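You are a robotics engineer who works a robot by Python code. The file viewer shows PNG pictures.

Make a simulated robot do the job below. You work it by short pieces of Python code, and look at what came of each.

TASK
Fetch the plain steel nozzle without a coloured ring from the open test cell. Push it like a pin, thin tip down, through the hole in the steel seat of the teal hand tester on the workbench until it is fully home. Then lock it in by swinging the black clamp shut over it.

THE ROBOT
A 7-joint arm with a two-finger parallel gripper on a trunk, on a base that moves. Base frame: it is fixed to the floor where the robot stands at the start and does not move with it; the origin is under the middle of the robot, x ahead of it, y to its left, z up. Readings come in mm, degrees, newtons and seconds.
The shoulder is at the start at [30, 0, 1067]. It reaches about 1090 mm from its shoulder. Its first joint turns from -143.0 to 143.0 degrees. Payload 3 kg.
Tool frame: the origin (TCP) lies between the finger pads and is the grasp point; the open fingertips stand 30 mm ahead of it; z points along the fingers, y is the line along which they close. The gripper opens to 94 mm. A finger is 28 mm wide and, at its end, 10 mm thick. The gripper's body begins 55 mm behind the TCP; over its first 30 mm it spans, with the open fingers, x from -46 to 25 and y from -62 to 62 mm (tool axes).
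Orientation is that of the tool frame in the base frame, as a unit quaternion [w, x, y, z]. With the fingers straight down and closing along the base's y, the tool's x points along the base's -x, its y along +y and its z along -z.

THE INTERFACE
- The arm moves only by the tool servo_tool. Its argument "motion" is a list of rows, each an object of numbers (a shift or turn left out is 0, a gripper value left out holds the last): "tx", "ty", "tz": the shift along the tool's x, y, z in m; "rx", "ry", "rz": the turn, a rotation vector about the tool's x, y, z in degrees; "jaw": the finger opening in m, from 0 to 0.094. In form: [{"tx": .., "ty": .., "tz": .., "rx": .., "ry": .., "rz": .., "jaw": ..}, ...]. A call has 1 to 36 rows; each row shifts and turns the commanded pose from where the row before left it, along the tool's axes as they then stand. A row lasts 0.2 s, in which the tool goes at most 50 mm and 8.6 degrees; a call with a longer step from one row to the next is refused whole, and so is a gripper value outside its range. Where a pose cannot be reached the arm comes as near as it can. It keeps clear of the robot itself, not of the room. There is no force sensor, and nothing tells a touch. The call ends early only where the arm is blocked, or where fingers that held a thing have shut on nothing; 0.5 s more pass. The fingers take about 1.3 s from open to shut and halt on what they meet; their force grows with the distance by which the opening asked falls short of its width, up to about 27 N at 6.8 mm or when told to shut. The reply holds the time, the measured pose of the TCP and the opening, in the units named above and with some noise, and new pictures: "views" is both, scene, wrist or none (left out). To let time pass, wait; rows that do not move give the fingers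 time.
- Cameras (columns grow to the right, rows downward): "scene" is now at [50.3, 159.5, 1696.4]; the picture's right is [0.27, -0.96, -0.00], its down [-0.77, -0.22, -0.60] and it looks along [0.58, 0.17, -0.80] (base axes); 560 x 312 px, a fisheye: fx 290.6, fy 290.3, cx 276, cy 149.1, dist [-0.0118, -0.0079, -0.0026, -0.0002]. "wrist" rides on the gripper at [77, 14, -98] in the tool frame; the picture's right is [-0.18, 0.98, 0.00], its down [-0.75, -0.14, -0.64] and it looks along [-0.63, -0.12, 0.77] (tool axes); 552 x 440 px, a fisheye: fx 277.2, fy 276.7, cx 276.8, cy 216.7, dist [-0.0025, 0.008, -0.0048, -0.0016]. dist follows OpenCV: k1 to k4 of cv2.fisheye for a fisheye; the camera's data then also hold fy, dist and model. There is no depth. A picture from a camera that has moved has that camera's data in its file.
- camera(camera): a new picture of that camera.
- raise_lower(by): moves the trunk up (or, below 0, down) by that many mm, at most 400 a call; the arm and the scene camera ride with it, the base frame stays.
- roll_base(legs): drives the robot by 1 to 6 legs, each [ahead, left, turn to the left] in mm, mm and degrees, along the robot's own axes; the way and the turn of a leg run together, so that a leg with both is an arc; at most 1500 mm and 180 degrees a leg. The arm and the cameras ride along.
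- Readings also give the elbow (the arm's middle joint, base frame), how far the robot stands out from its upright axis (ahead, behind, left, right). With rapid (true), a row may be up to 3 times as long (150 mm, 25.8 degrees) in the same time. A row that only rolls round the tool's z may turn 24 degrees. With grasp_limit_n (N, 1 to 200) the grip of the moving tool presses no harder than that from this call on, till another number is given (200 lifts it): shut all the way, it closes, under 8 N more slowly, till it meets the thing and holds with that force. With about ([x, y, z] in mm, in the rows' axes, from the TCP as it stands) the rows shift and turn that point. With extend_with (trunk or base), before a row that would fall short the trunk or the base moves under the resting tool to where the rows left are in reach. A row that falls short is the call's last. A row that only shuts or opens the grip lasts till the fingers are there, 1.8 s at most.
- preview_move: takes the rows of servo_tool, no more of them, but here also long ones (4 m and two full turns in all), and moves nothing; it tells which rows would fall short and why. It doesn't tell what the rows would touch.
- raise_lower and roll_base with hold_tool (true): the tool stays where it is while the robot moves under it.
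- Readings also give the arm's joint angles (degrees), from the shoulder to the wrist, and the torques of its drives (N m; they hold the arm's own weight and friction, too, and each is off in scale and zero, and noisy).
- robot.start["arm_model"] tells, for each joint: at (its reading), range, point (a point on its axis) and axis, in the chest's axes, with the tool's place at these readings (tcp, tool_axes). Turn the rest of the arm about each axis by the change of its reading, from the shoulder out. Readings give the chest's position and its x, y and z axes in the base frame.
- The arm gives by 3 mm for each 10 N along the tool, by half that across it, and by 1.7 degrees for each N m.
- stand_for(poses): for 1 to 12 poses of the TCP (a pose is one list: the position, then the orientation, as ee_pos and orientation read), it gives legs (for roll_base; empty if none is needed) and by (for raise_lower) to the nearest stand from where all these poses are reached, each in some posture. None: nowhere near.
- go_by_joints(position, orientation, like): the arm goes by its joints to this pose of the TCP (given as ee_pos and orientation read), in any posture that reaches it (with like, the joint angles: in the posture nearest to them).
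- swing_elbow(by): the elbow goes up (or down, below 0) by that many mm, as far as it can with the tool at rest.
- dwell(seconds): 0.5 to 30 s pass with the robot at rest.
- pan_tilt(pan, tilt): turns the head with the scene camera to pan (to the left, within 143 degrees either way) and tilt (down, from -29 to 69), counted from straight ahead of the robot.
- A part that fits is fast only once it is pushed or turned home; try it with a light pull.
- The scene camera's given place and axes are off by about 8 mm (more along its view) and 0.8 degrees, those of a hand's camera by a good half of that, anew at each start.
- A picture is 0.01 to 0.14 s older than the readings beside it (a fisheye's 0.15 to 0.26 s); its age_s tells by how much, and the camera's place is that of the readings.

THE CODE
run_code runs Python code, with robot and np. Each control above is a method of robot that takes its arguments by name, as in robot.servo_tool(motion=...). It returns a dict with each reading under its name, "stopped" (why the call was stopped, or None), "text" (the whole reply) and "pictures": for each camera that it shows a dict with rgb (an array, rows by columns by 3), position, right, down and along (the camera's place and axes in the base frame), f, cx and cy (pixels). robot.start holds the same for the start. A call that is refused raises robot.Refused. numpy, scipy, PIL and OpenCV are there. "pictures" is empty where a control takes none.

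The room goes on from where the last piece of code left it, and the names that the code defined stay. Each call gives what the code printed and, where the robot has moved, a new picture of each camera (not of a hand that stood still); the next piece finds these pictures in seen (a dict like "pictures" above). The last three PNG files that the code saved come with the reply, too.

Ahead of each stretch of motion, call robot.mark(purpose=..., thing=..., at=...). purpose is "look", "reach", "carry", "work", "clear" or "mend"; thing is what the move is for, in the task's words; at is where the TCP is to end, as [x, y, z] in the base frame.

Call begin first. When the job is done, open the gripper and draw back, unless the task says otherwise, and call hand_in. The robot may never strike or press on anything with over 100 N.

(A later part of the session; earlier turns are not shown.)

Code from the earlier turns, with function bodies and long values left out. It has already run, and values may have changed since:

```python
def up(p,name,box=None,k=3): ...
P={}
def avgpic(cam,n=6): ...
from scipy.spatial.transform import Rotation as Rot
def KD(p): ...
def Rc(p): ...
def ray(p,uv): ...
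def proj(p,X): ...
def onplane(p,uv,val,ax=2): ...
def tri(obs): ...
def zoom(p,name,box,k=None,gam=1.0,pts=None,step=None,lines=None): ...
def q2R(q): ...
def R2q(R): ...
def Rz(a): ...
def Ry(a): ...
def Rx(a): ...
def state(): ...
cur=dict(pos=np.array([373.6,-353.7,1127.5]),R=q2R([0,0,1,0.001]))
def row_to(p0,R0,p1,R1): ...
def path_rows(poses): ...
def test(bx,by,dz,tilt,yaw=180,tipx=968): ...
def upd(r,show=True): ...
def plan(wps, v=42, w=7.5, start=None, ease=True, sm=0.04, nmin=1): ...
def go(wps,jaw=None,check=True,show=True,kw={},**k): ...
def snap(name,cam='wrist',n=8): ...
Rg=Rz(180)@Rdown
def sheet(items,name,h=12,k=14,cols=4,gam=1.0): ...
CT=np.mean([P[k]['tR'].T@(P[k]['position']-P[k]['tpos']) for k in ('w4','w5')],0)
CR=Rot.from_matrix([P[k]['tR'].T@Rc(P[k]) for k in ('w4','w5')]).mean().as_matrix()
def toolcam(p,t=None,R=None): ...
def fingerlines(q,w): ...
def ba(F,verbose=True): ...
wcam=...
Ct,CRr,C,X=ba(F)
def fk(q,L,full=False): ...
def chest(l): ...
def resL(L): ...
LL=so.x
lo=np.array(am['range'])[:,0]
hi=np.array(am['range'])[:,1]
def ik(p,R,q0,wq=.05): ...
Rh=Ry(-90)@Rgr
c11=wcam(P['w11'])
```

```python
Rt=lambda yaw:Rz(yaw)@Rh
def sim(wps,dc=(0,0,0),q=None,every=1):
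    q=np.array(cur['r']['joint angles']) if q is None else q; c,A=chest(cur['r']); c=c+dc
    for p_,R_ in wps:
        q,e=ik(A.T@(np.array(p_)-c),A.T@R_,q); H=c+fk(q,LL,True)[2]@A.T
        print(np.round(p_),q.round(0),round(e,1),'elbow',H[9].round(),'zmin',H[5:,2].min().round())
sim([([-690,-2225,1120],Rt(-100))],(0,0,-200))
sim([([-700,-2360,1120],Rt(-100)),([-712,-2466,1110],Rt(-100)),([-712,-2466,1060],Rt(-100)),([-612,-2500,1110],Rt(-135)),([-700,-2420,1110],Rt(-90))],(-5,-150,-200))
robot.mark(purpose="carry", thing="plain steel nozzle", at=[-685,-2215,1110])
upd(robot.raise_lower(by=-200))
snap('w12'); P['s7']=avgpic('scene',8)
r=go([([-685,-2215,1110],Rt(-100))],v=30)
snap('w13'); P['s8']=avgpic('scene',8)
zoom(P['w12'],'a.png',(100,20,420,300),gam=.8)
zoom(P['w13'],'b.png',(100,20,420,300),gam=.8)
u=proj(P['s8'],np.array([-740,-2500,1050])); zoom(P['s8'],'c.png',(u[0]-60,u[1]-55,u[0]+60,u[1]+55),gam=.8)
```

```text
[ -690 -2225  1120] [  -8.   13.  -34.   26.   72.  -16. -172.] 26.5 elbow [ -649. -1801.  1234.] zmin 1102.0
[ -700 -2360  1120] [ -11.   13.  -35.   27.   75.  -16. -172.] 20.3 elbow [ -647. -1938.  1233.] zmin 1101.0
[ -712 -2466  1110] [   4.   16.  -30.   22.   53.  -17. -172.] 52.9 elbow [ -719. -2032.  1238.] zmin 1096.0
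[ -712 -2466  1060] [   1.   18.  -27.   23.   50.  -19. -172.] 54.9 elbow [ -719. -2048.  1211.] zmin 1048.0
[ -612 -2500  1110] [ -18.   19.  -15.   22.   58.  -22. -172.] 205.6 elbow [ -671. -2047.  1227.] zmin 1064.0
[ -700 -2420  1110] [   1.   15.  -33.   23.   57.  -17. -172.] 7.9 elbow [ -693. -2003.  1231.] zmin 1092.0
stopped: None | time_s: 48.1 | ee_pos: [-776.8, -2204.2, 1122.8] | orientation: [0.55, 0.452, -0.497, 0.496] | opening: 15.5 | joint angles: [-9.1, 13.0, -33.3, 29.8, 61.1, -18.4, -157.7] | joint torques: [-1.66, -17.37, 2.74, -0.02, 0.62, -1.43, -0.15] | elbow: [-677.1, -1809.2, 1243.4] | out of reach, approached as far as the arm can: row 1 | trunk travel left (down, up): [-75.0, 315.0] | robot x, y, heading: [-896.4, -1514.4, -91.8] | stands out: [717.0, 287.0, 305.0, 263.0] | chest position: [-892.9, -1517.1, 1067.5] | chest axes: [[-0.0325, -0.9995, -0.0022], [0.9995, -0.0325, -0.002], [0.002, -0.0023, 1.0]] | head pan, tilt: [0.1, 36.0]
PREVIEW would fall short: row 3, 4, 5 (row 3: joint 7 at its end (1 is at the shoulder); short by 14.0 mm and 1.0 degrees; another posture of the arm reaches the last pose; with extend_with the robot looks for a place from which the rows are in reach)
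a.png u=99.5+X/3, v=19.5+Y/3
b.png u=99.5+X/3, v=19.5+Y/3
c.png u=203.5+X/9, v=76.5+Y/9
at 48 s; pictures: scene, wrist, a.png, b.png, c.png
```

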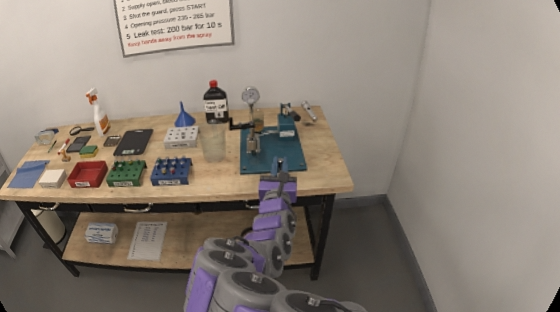

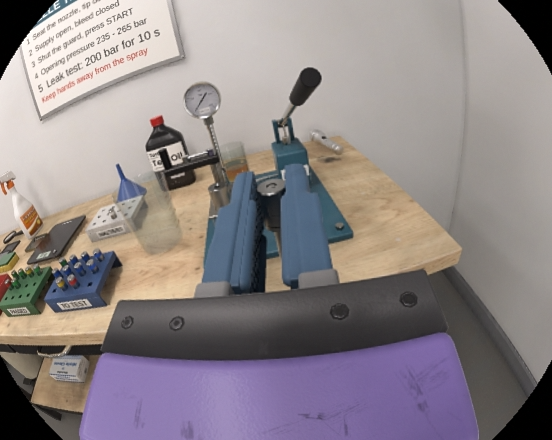

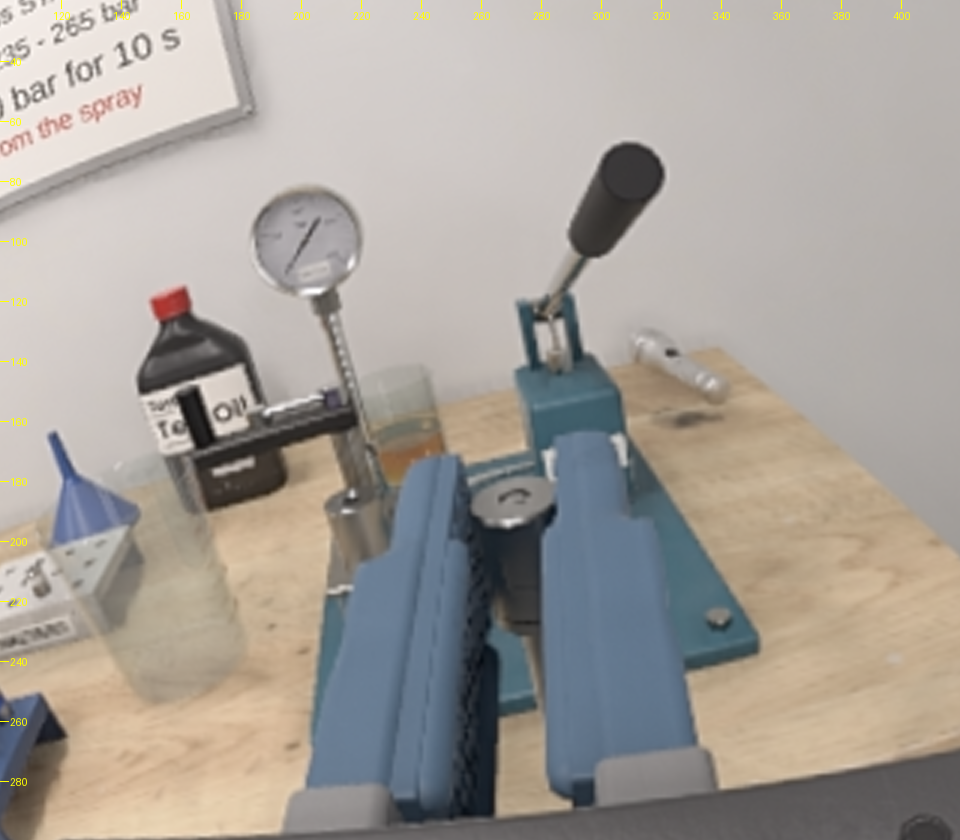

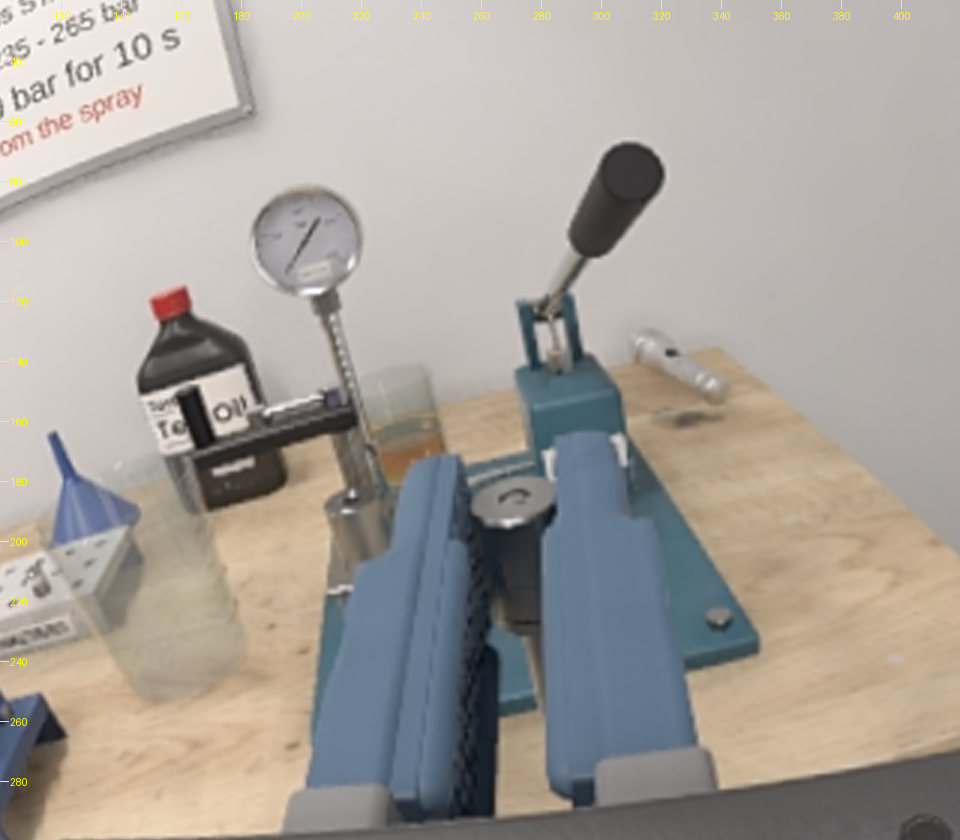

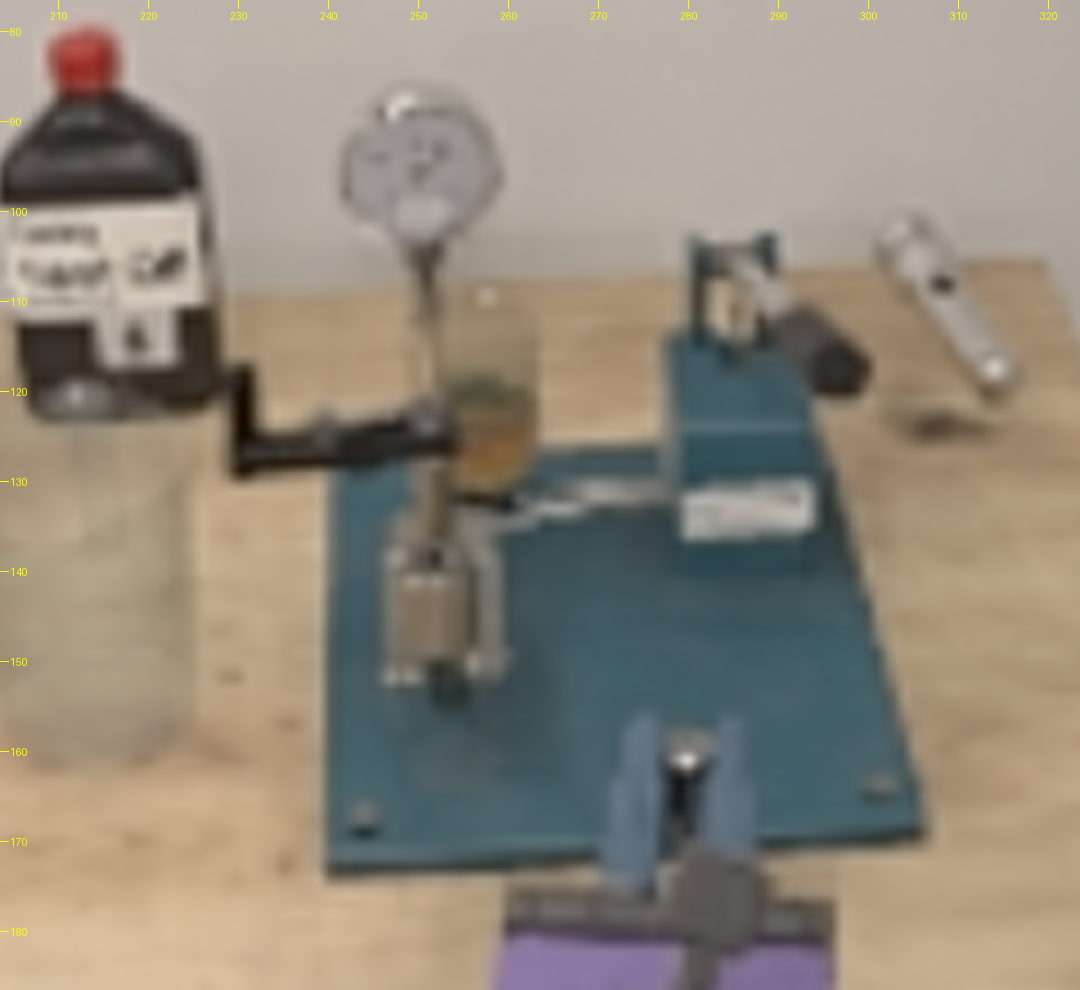

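```python
c12=wcam(P['w12'])
zoom(P['w12'],'a.png',(145,130,255,230),gam=.8)
T={'cap':[(P['s6'],(216.7,115.5)),(P['s8'],(212.8,83.3)),(c11,(177.5,180)),(c12,(156.3,120.3))],
 'gauge':[(P['s6'],(252,134)),(P['s8'],(250.2,95.8)),(c12,(201.7,100))],
 'knobtop':[(P['s6'],(234,155.5)),(P['s8'],(230.2,118)),(c12,(162,150))],
 'hole':[(P['s8'],(251.6,138.7)),(c12,(217,186))],
 'screwFR':[(P['s6'],(299,196)),(P['s8'],(301.3,163.3)),(c12,(339,225))],
 'handle':[(P['s6'],(294.8,162)),(P['s8'],(296.7,117.3)),(c11,(328,225)),(c12,(310.3,76.5))],
 'funnel':[(P['s6'],(186.3,131.7)),(c11,(140,215)),(c12,(117.3,164.3))],
 'pivot':[(P['s8'],(251.2,122.3)),(c12,(210.3,151.5))]}
for n,o in T.items(): print(n,tri(o))
for n in ('cap','handle','funnel'): print(n,'wrist only',tri(T[n][-2:]))
nb=cur['pos']+cur['R']@np.array([5.5,0,24.3]); print(proj(P['s8'],nb))
```

```text
a.png u=144.5+X/10, v=129.5+Y/10
cap (array([ -488.62, -2854.76,  1101.81]), [array([-1.5,  1.8]), array([-1.4,  1. ]), array([ 2.1, -2.7]), array([ 1.9, -2.9])])
gauge (array([ -681.39, -2627.43,  1141.59]), [array([-1.1,  0.6]), array([-1.3,  0.3]), array([ 4.7, -2.9])])
knobtop (array([ -607.45, -2543.03,  1089.41]), [array([-1. ,  1.1]), array([-1.1,  0.6]), array([ 4.2, -4.7])])
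hole (array([ -686.87, -2506.77,  1013.82]), [array([-1.2,  1.3]), array([ 2.2, -3.4])])
screwFR (array([ -890.87, -2540.9 ,   858.23]), [array([-0.6, -0.9]), array([-0.7,  1.6]), array([ 2.4, -1.7])])
handle (array([ -843.79, -2407.69,  1162.96]), [array([-1.6,  0.2]), array([-1.6,  1.3]), array([ 4.1, -4.7]), array([ 3.8, -0.4])])
funnel (array([ -313.25, -2847.87,  1012.97]), [array([-1.6,  2. ]), array([ 1.7, -1.3]), array([ 0.4, -2.4])])
pivot (array([ -683.89, -2553.03,  1059.64]), [array([-1.6,  1.2]), array([ 3.1, -3.2])])
cap wrist only (array([ -480.36, -2852.84,  1095.67]), [array([ 0.2, -0.1]), array([-0.2,  0.1])])
handle wrist only (array([ -836.46, -2396.9 ,  1164.28]), [array([ 0.8, -0.1]), array([-1. ,  0.1])])
funnel wrist only (array([ -295.54, -2865.35,  1001.33]), [array([ 0.4, -0.2]), array([-0.4,  0.2])])
[277.19 161.02]
at 48 s; pictures: a.png
```

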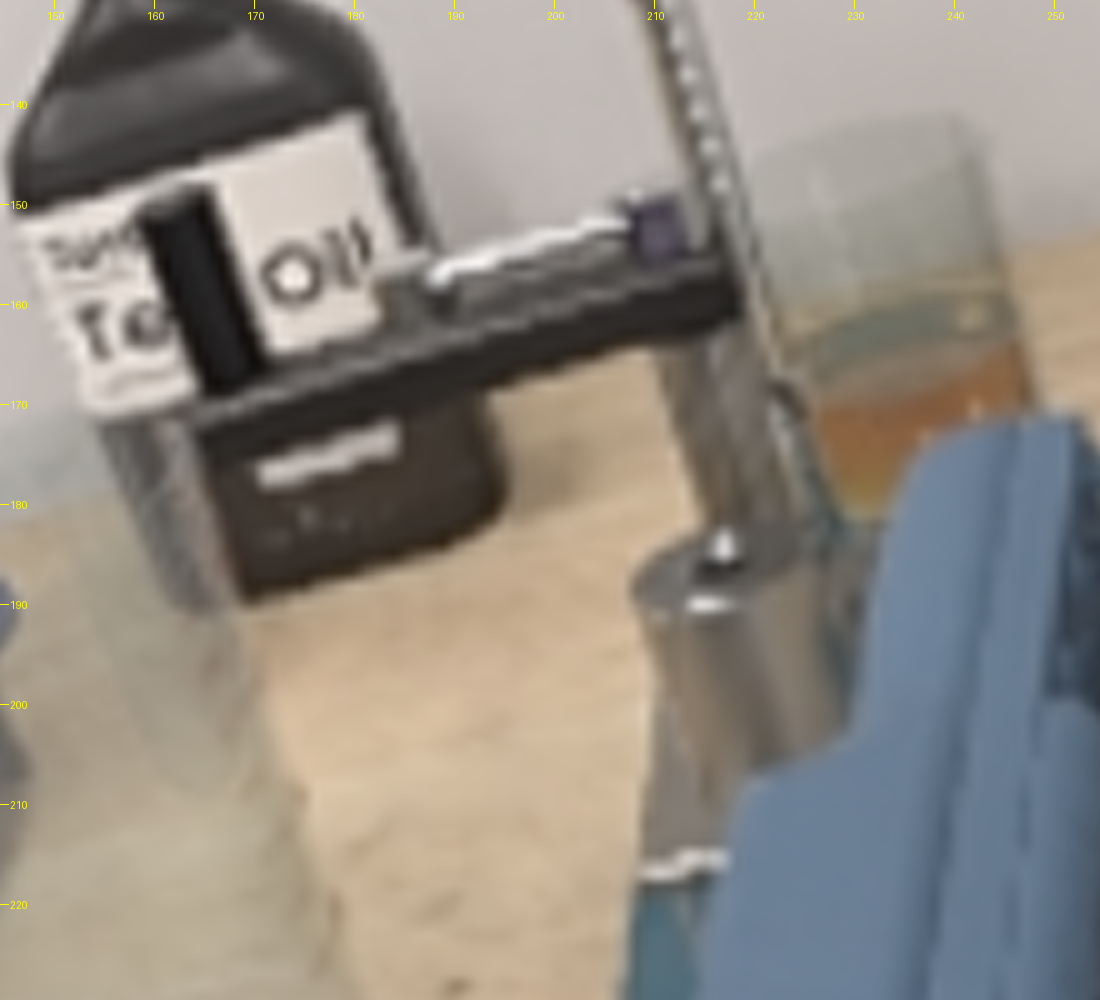

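```python
from scipy.optimize import minimize
mult=np.array([1,3,2,4,1,3,1.])
def margin(p,R,q0):
    q,e=ik(p,R,q0)
    cons=[{'type':'eq','fun':lambda x:np.r_[(fk(x[:7],LL)[0]-p)/10,Rot.from_matrix(fk(x[:7],LL)[1].T@R).as_rotvec(degrees=True)]},
          {'type':'ineq','fun':lambda x:np.r_[(x[:7]-lo)*mult-x[7],(hi-x[:7])*mult-x[7]]}]
    so=minimize(lambda x:-x[7],np.r_[q,0],constraints=cons,method='SLSQP',options={'maxiter':60})
    return so.x[7].round(0),so.x[:7].round(0),so.success
q0=np.array(cur['r']['joint angles'])
for fw in (700,780,840):
  for lat in (-50,30,110):
    for dz in (-35,35):
      print(fw,lat,dz,margin(np.array([fw,lat,dz]),Rh,q0))
```

```text
700 -50 -35 (np.float64(21.0), array([  15.,   17.,  -25.,   31.,   28.,  -30., -151.]), True)
700 -50 35 (np.float64(20.0), array([  14.,   14.,  -26.,   32.,   25.,  -27., -146.]), True)
700 30 -35 (np.float64(19.0), array([   4.,   18.,  -26.,   31.,   39.,  -28., -153.]), True)
700 30 35 (np.float64(21.0), array([   2.,   14.,  -26.,   32.,   34.,  -25., -150.]), True)
700 110 -35 (np.float64(15.0), array([  -3.,   18.,  -29.,   29.,   51.,  -25., -157.]), True)
700 110 35 (np.float64(17.0), array([  -5.,   14.,  -28.,   30.,   46.,  -23., -155.]), True)
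780 -50 -35 (np.float64(11.0), array([  30.,   19.,  -30.,   24.,   27.,  -24., -161.]), True)
780 -50 35 (np.float64(17.0), array([  26.,   16.,  -28.,   25.,   23.,  -22., -155.]), True)
780 30 -35 (np.float64(7.0), array([  23.,   19.,  -32.,   23.,   39.,  -22., -165.]), True)
780 30 35 (np.float64(13.0), array([  18.,   16.,  -30.,   25.,   34.,  -21., -159.]), True)
780 110 -35 (np.float64(-1.0), array([  11.,   20.,  -28.,   23.,   43.,  -22., -173.]), True)
780 110 35 (np.float64(4.0), array([  15.,   16.,  -34.,   22.,   49.,  -18., -168.]), True)
840 -50 -35 (np.float64(-0.0), array([  28.,   22.,  -21.,   20.,   15.,  -21., -172.]), True)
840 -50 35 (np.float64(6.0), array([  34.,   19.,  -27.,   19.,   21.,  -18., -166.]), True)
840 30 -35 (np.float64(-5.0), array([  17.,   22.,  -19.,   20.,   23.,  -21., -177.]), True)
840 30 35 (np.float64(-1.0), array([  22.,   19.,  -25.,   20.,   29.,  -18., -173.]), True)
840 110 -35 (np.float64(-12.0), array([   4.,   23.,  -15.,   20.,   27.,  -21., -184.]), True)
840 110 35 (np.float64(-10.0), array([   9.,   20.,  -20.,   20.,   34.,  -18., -182.]), True)
at 48 s; pictures: none, as the robot has not moved
```

```python
b0,e=tri([(P['s8'],(213,155)),(c12,(162,238)),(P['s6'],(218.5,185))]); print(b0,e)
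b1,e=tri([(P['s8'],(212.5,127)),(c12,(138,190)),(P['s6'],(217,163))]); print(b1,e)
print(onplane(c12,(138,190),b0[1],1),onplane(c12,(140,172),b0[1]-55,1))
print('odometry check',proj(wcam(P['w0']),X['stem']),proj(wcam(P['w0']),X['groove']))
assert b1[2]<1050
robot.mark(purpose="carry", thing="plain steel nozzle", at=[-605,-2432,1123])
upd(robot.roll_base(legs=[[222,180,0]]))
snap('w14'); P['s9']=avgpic('scene',8)
zoom(P['w14'],'a.png',(0,0,552,440),k=2,gam=.8)
c14=wcam(P['w14']); u=proj(c14,np.array([-680,-2507,1014])); print(u)
zoom(P['w14'],'b.png',(u[0]-50,u[1]-50,u[0]+50,u[1]+40),gam=.8)
u=proj(P['s9'],np.array([-700,-2500,1050])); zoom(P['s9'],'c.png',(u[0]-80,u[1]-60,u[0]+70,u[1]+60),gam=.8)
```

```text
[ -516.95 -2566.1    898.74] [array([-0.3,  0.2]), array([ 1.2, -3.3]), array([-0.5,  1.3])]
[ -526.07 -2563.12  1030.94] [array([-1.7,  2.3]), array([ 4. , -9.3]), array([-0.8,  1.7])]
[ -507.41 -2566.1   1013.29] [ -497.87 -2621.1   1031.01]
odometry check [464.45 340.2 ] [460.24 345.41]
stopped: None | time_s: 50.3 | ee_pos: [-607.0, -2432.0, 1122.8] | orientation: [0.549, 0.451, -0.497, 0.497] | opening: 15.5 | joint angles: [-8.9, 13.0, -33.3, 29.9, 60.7, -18.5, -157.0] | joint torques: [-2.44, -18.33, 2.68, 0.65, 0.6, -1.65, -0.06] | elbow: [-506.0, -2037.7, 1243.8] | trunk travel left (down, up): [-75.0, 315.0] | robot x, y, heading: [-721.5, -1738.8, -91.8] | stands out: [718.0, 289.0, 305.0, 261.0] | chest position: [-721.3, -1744.0, 1068.0] | chest axes: [[-0.0325, -0.9995, -0.0024], [0.9995, -0.0325, -0.0024], [0.0023, -0.0025, 1.0]] | head pan, tilt: [0.1, 36.0]
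a.png u=-0.5+X/2, v=-0.5+Y/2
[364.56 254.48]
b.png u=313.5+X/11, v=203.5+Y/11
c.png u=225.5+X/8, v=110.5+Y/8
at 50 s; pictures: scene, wrist, a.png, b.png, c.png
```

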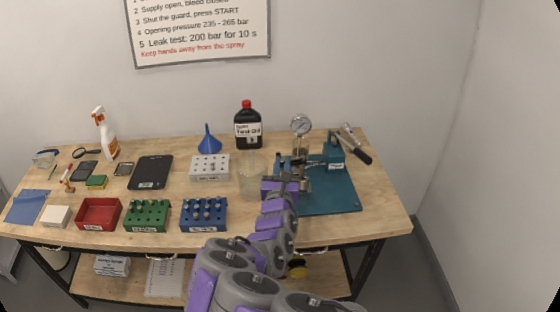

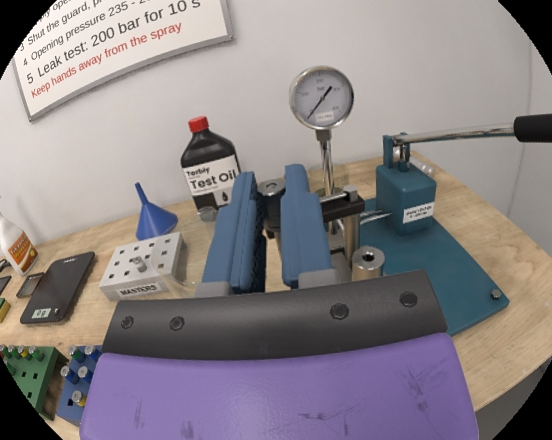

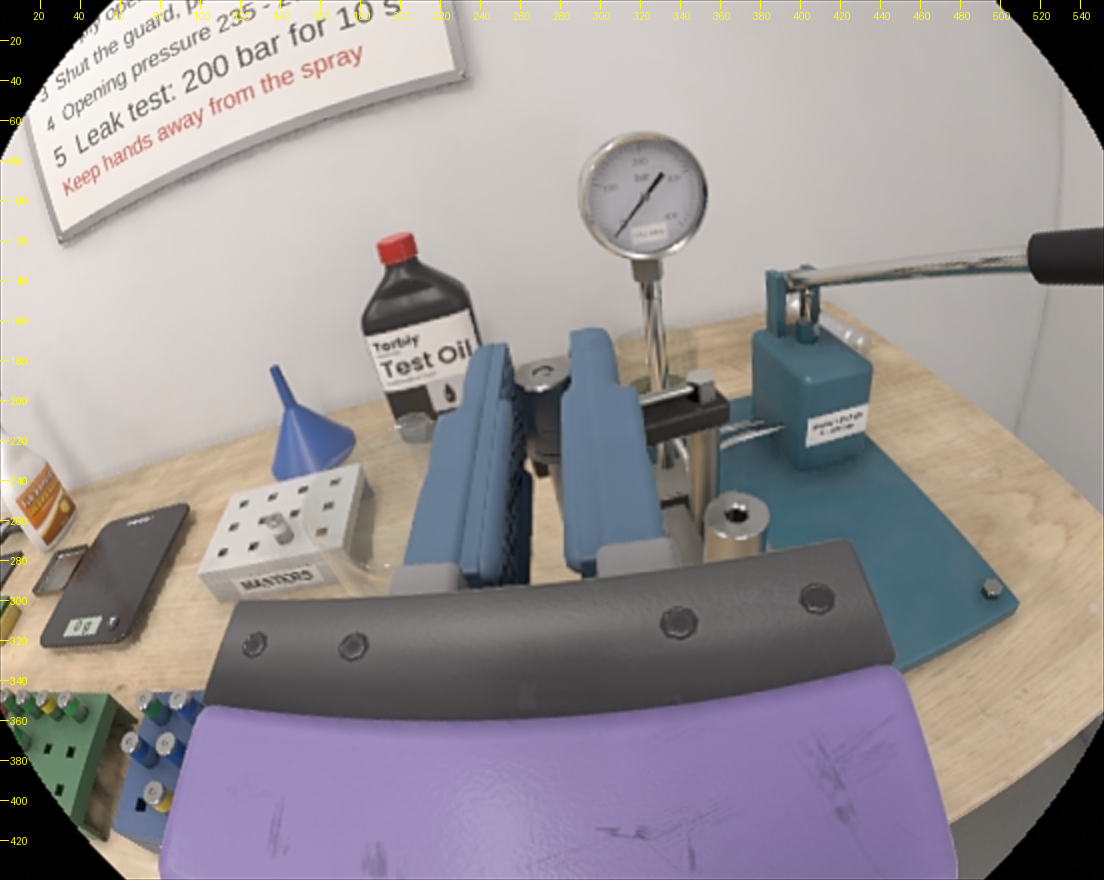

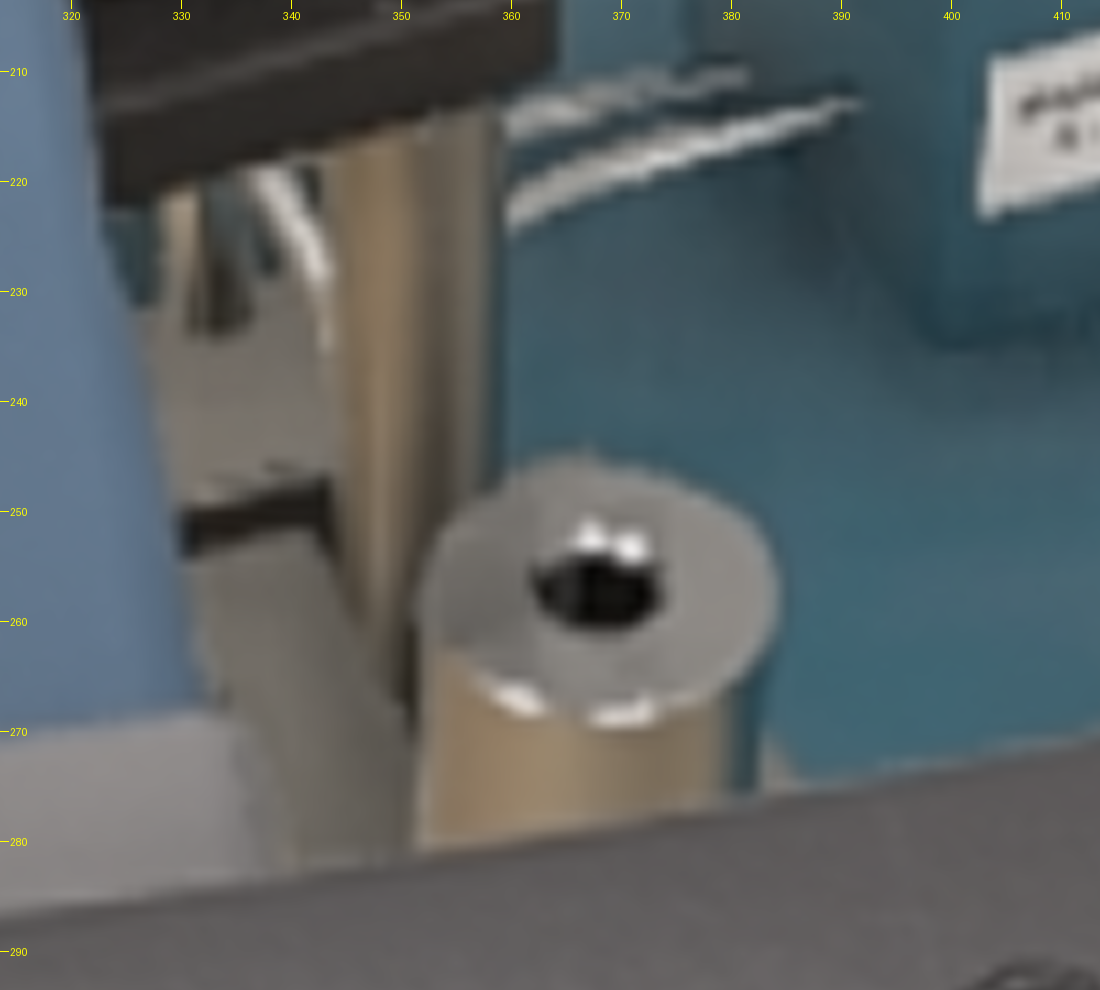

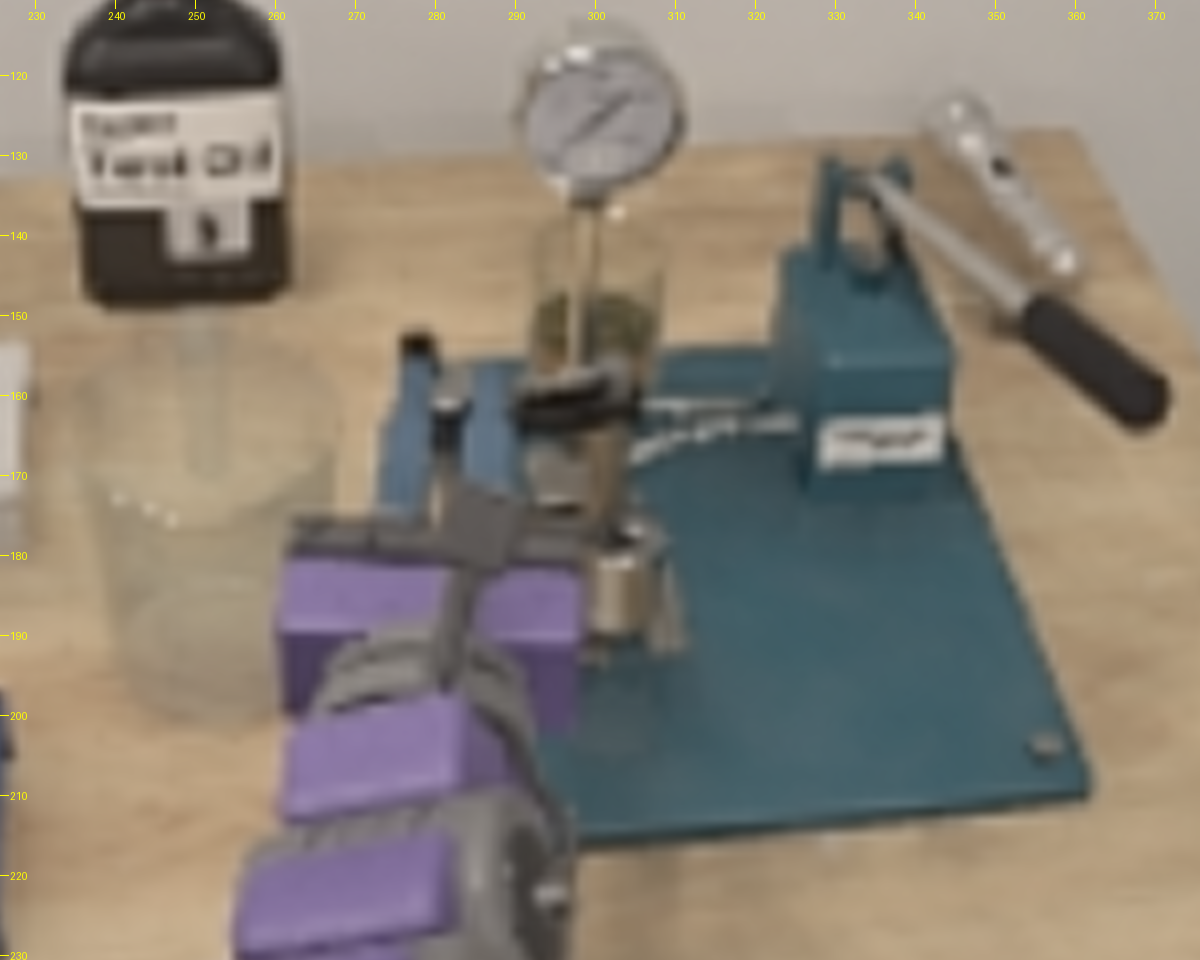

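```python
F2={'hole':{'w12':(216.7,186.1),'w14':(367.9,257.0)},
    'ghub':{'w12':(201.6,100.1),'w14':(321.7,98.2)},
    'cap':{'w11':(177.5,180),'w12':(156.3,120.3),'w14':(198,123.7)},
    'funnel':{'w11':(140,215),'w12':(117.3,164.3),'w14':(137,183)},
    'screwFR':{'w12':(339,225),'w14':(496,293.5)},
    'signBR':{'w11':(197.5,114.3),'w12':(182,56),'w14':(231.3,37.5)},
    'signBL':{'w11':(60,164),'w12':(41.5,118),'w14':(30.5,118.5)},
    'piv':{'w12':(209.5,150),'w14':(350.5,188)}}
sheet([(a,b) for k,v in F2.items() for a,b in v.items()],'a.png',h=12,k=10,cols=5)
for k,v in F2.items(): print(k,tri([(wcam(P[a]),b) for a,b in v.items()]))
# nozzle in tool frame
tc=toolcam(P['w9'],Ct,CRr)
def tpose(p):
    TR=Rc(p)@CR.T; return p['position']-TR@CT,TR
Tp,TR=tpose(P['w8'])
for k in ('back','groove','stem','tip'): print(k,TR.T@(X[k]-Tp))
def circ(c,a,r,n=60):
    a=np.array(a,float)/np.linalg.norm(a); u=np.cross(a,[0,1,0.01]); u/=np.linalg.norm(u); v=np.cross(a,u); t=np.linspace(0,2*np.pi,n)
    return np.array(c)+r*(np.outer(np.cos(t),u)+np.outer(np.sin(t),v))
NA=TR.T@np.array([-1.,0,0]); NA[1]=0; NA/=np.linalg.norm(NA); print('axis',NA)
o,d=ray(tc,(271.6,186.3))
for z in (22,23,24,25,26): print(o+d*(z-o[2])/d[2])
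NB=o+d*(24-o[2])/d[2]
def nozl(cam,b,a): return [proj(cam,circ(b+a*s_,a,r_)) for s_,r_ in ((0,8.5),(21.7,8.5),(25,8.5),(26,4.5),(38,4.5),(51.5,4.5))]
zoom(P['w14'],'b.png',(240,165,305,275),gam=.7,lines=nozl(tc,NB,NA))
zoom(P['w9'],'c.png',(240,165,305,275),gam=.7,lines=nozl(tc,NB,NA))
```

```text
hole (array([ -682.25, -2504.95,  1010.5 ]), [array([ 0.3, -0.6]), array([-0.5,  1.1])])
ghub (array([ -674.93, -2608.56,  1140.35]), [array([0., 0.]), array([ 0., -0.])])
cap (array([ -483.91, -2846.48,  1096.65]), [array([0.7, 0.3]), array([ 0.1, -0.1]), array([-1.2, -0.4])])
funnel (array([ -301.24, -2859.96,  1003.54]), [array([ 1. , -0.2]), array([ 0.1, -0.2]), array([-1.6,  0.6])])
screwFR (array([ -871.45, -2478.14,   904.21]), [array([ 0.2, -0.5]), array([-0.3,  0.6])])
signBR (array([ -574.81, -2967.46,  1254.03]), [array([0.9, 0.3]), array([0.1, 0.5]), array([-1.5, -1.2])])
signBL (array([   11.33, -2951.59,  1255.  ]), [array([ 0.4, -0.3]), array([-0.1,  0.1]), array([-0.5,  0.3])])
piv (array([ -679.  , -2546.61,  1062.12]), [array([ 0.3, -1.2]), array([-0.6,  2.1])])
back [ 6.27  0.04 24.15]
groove [-14.57   0.37  19.47]
stem [-44.29  -0.19  17.11]
tip [-47.41   0.07  14.72]
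axis [-1.    0.   -0.09]
[ 6.93  0.5  22.  ]
[ 6.3   0.35 23.  ]
[ 5.66  0.21 24.  ]
[ 5.02  0.07 25.  ]
[ 4.38 -0.07 26.  ]
b.png u=239.5+X/9, v=164.5+Y/9
c.png u=239.5+X/9, v=164.5+Y/9
at 50 s; pictures: a.png, b.png, c.png
```

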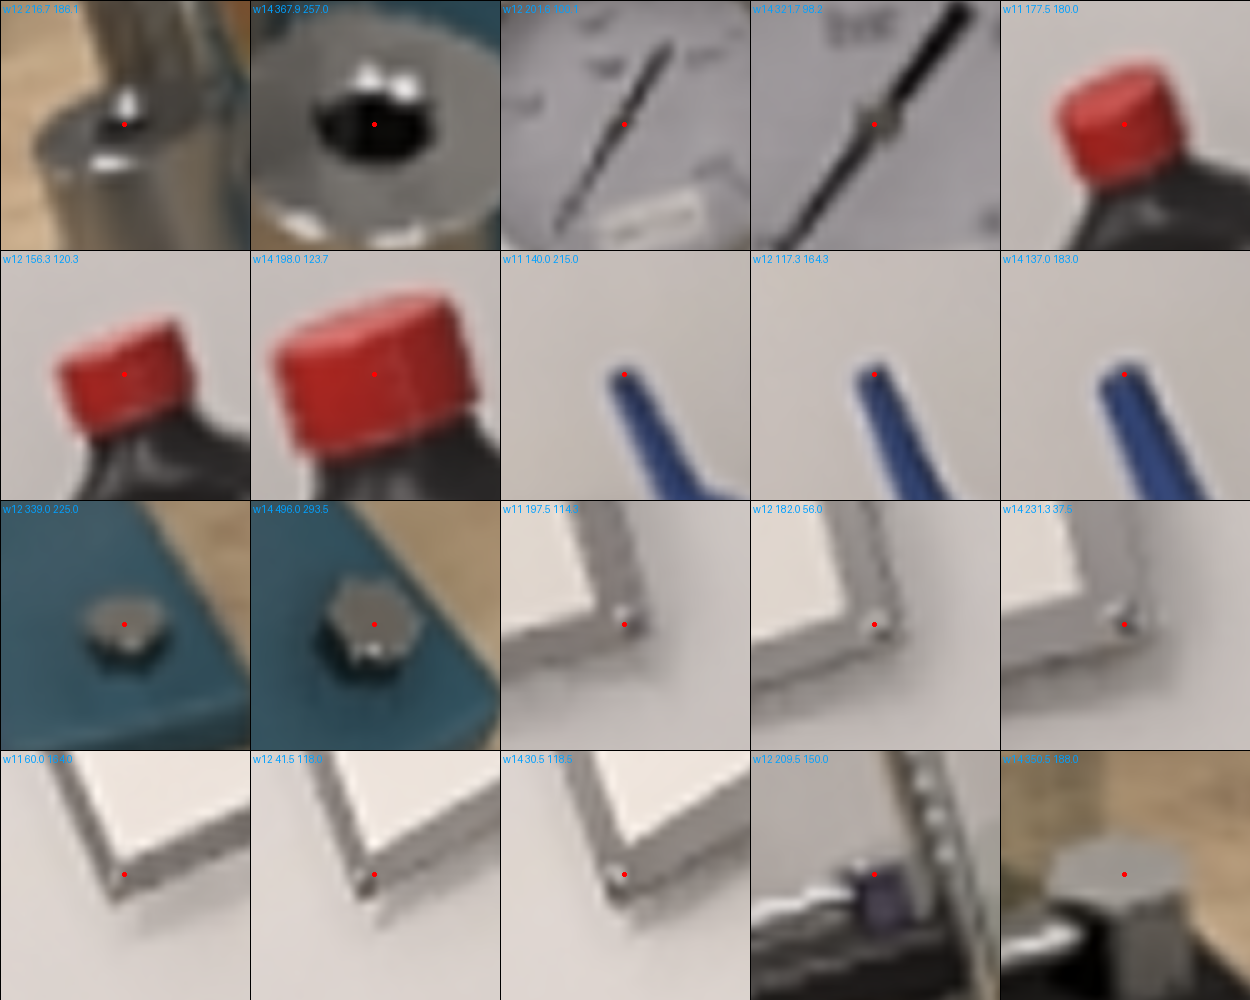

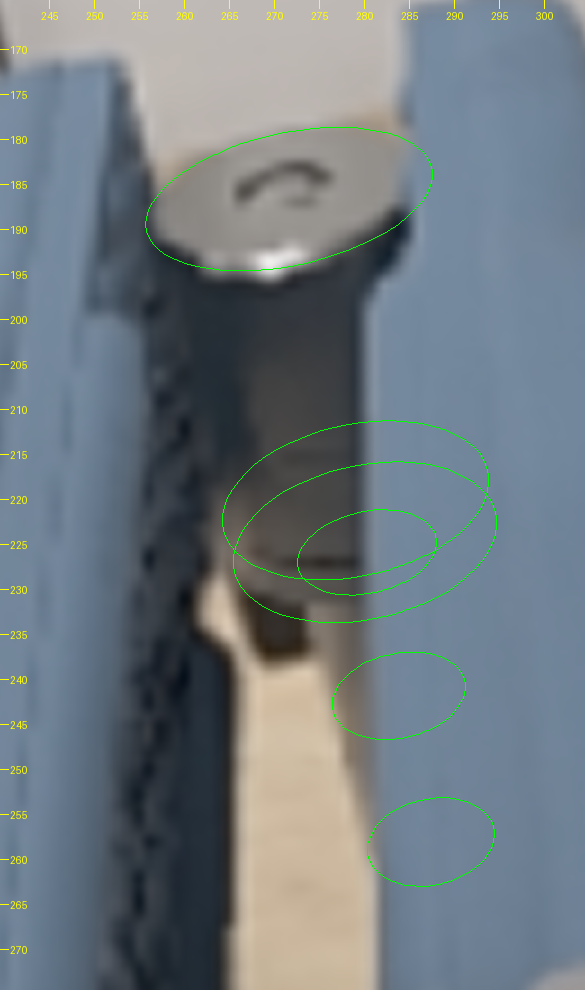

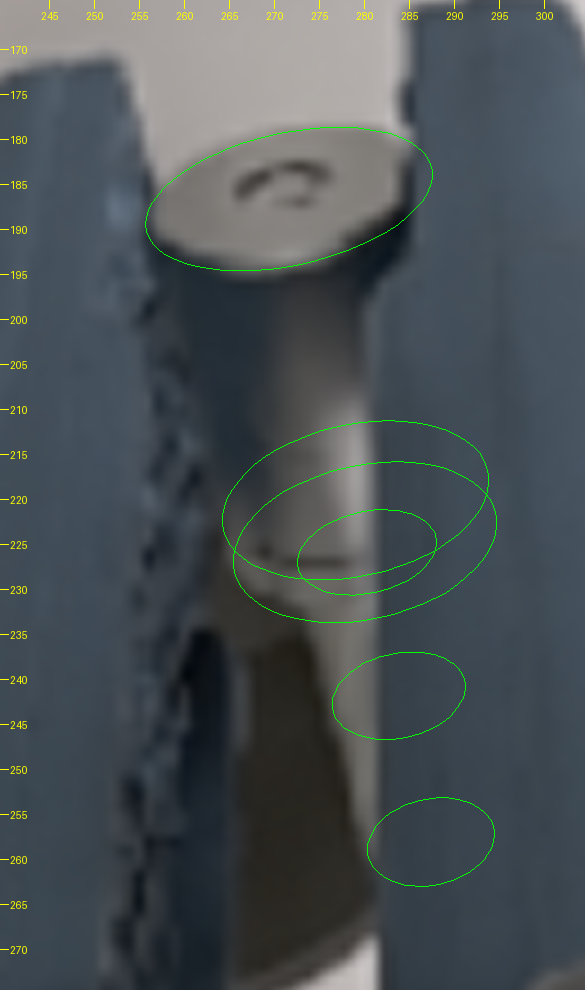

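```python
HOLE=np.array([-682.3,-2505,1010.5])
al=np.degrees(np.arctan2(-NA[2],-NA[0])); print(al)
Rins=Rz(-93)@Ry(-90-al)@Rg; print(Rins@NA)
NT=NB+NA*54.3
def at(h,H=None,R=None):
    H=HOLE if H is None else H; R=Rins if R is None else R
    return H+[0,0,h]-R@NT
print(at(12),at(-30))
print(robot.preview_move(motion=path_rows(plan([(at(30)+[10,8,0],Rins),(at(12),Rins),(at(-35),Rins)],v=25)))['text'])
robot.mark(purpose="carry", thing="plain steel nozzle", at=at(12).tolist())
r=go([(at(26)+[10,8,0],Rins),(at(12),Rins)],v=22,sm=.08)
snap('w15'); c15=wcam(P['w15'])
rs=np.linalg.norm(onplane(c14,(351.5,257),1010.5)-onplane(c14,(384.3,257),1010.5))/2; print(rs)
def seatl(c,H=None,rs=14): 
    H=HOLE if H is None else H
    return [proj(c,circ(H,[0,0,1],r_)) for r_ in (rs,5.5)]
zoom(P['w15'],'a.png',(235,215,315,300),gam=.7,lines=seatl(c15))
zoom(P['w14'],'b.png',(340,235,395,280),gam=.7,lines=seatl(c14))
zoom(P['w15'],'c.png',(0,0,552,440),k=2,gam=.8)
```

```text
5.408403009691155
[ 0.  0. -1.]
[ -680.87 -2481.68  1068.91] [ -680.87 -2481.68  1026.91]
every row is in reach
stopped: None | time_s: 52.1 | ee_pos: [-678.9, -2480.3, 1067.4] | orientation: [0.538, 0.464, -0.489, 0.506] | opening: 15.5 | joint angles: [6.8, 16.3, -30.8, 27.7, 46.0, -22.6, -157.5] | joint torques: [-1.33, -18.57, 3.47, -0.16, 0.85, -1.57, -0.15] | elbow: [-585.4, -2114.5, 1212.0] | joints allow a turn about the tool's z of: [360.0, -10.0] | trunk travel left (down, up): [-75.0, 315.0] | robot x, y, heading: [-721.0, -1738.7, -91.8] | stands out: [769.0, 289.0, 252.0, 261.0] | chest position: [-720.5, -1744.9, 1070.1] | chest axes: [[-0.0325, -0.9995, -0.0026], [0.9995, -0.0325, -0.0014], [0.0013, -0.0026, 1.0]] | head pan, tilt: [0.1, 36.0]
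15.768528419544472
a.png u=234.5+X/11, v=214.5+Y/11
b.png u=339.5+X/22, v=234.5+Y/22
c.png u=-0.5+X/2, v=-0.5+Y/2
at 52 s; pictures: scene, wrist, a.png, b.png, c.png
```

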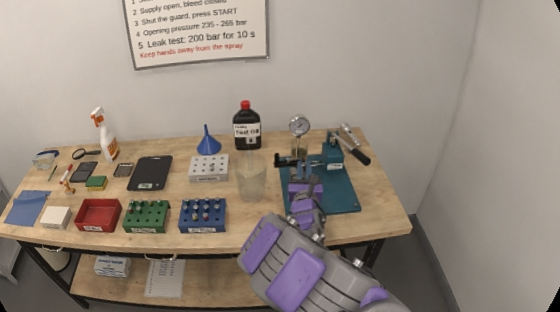

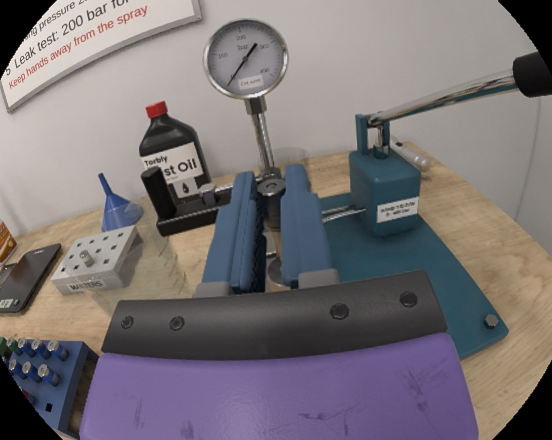

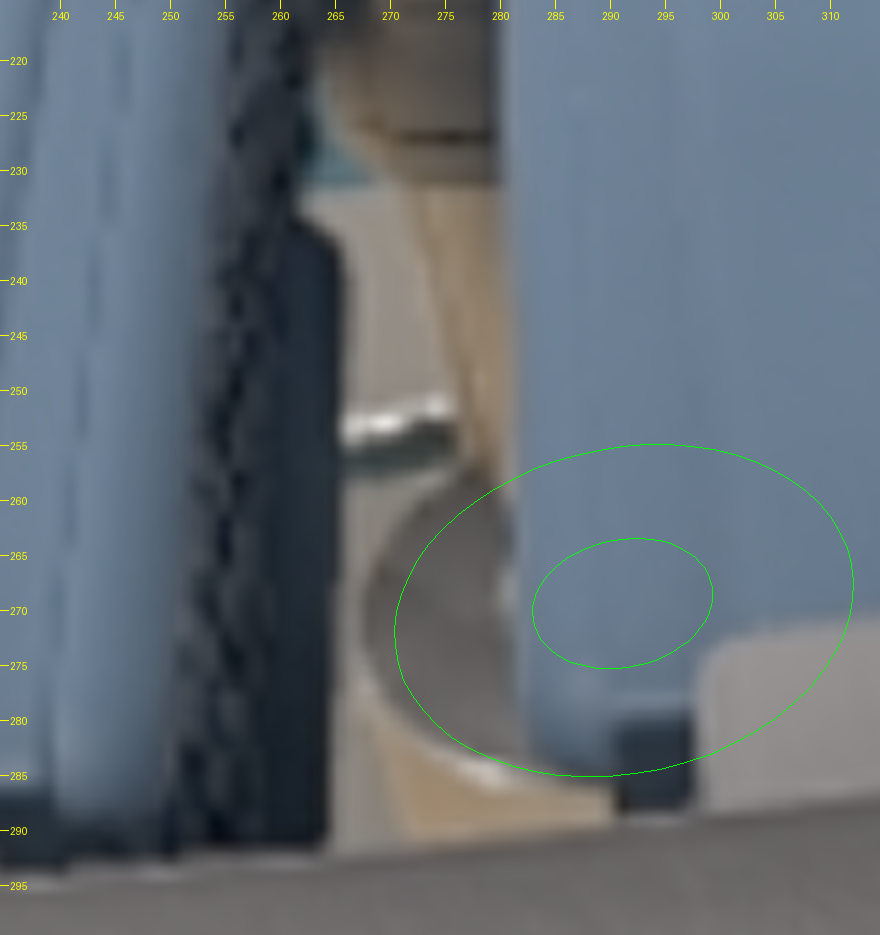

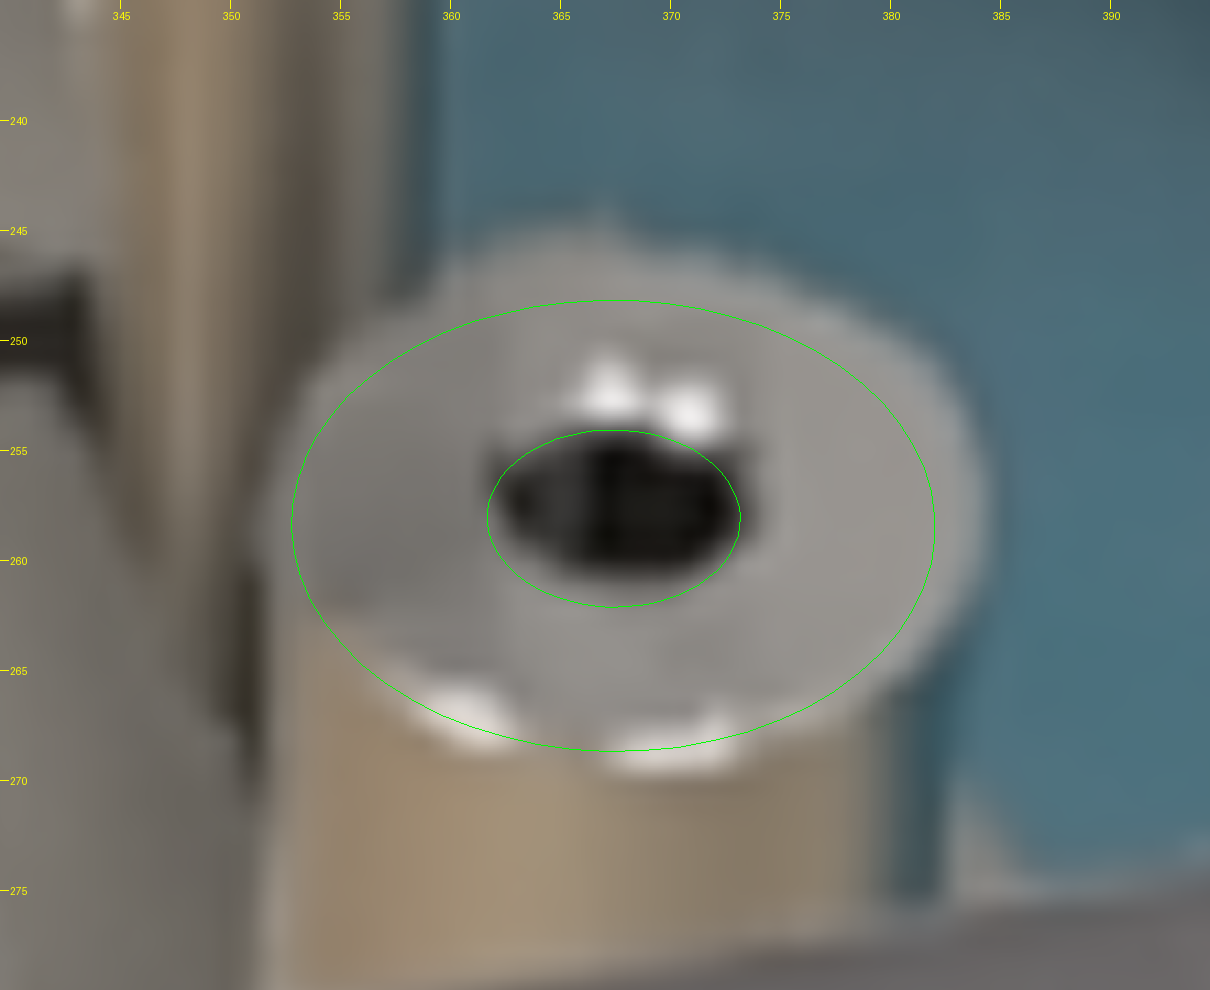

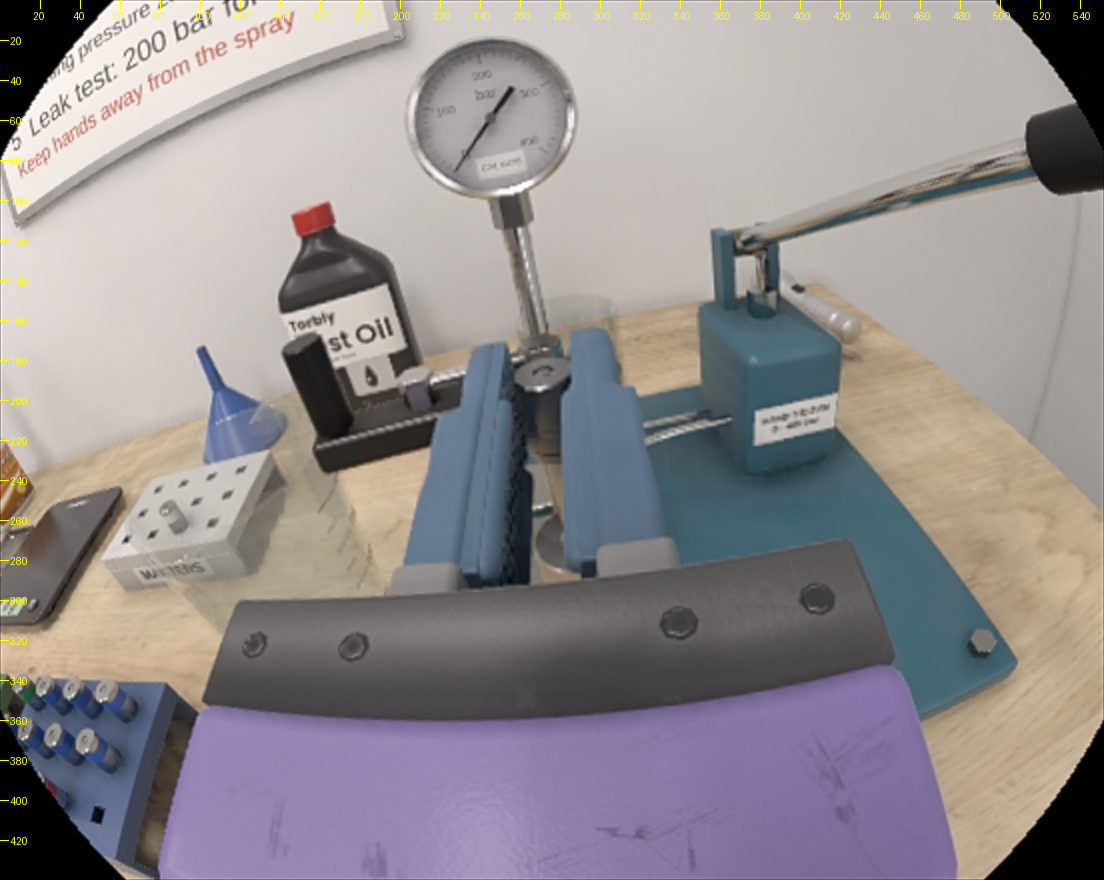

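```python
F2={'ghub':{'w12':(201.5,99.9),'w14':(322.1,97.9),'w15':(245,58)},
    'cap':{'w11':(177.2,180),'w12':(156.5,120.5),'w14':(198,123.8),'w15':(156,108.5)},
    'funnel':{'w11':(140,215),'w12':(117.2,164.1),'w14':(136.7,182.8),'w15':(100,173.5)},
    'screwFR':{'w12':(339,224.5),'w14':(495.8,292.7),'w15':(490.5,320)},
    'signBR':{'w11':(197.5,114.3),'w12':(182.2,56.3),'w14':(231.3,37.0),'w15':(197.5,17)},
    'signBL':{'w11':(59.3,165),'w12':(40.5,119),'w14':(29.7,119.8),'w15':(9.5,109.5)},
    'labTL':{'w14':(403.2,208.7),'w15':(377,205)},
    'labBL':{'w14':(402.3,223.5),'w15':(375.5,223)},
    'mh1':{'w14':(167.3,240.5),'w15':(120,234.5)},
    'mh2':{'w14':(160.5,265.5),'w15':(106,261)},
    'mh3':{'w14':(111.3,275.5),'w15':(62.7,269)},
    'piv':{'w12':(209.7,149.6),'w14':(350,187.8),'w15':(270,171)},
    'knob':{'w12':(162,149.7),'w15':(150.5,172)},
    'nut':{'w12':(185,155.5),'w15':(206.5,186)},
}
it=[(a,b) for k,v in F2.items() for a,b in v.items() if a=='w15' or k in('labTL','labBL','mh1','mh2','mh3','knob')]
sheet(it,'a.png',h=12,k=10,cols=5,gam=.8)
```

```text
at 52 s; pictures: a.png
```

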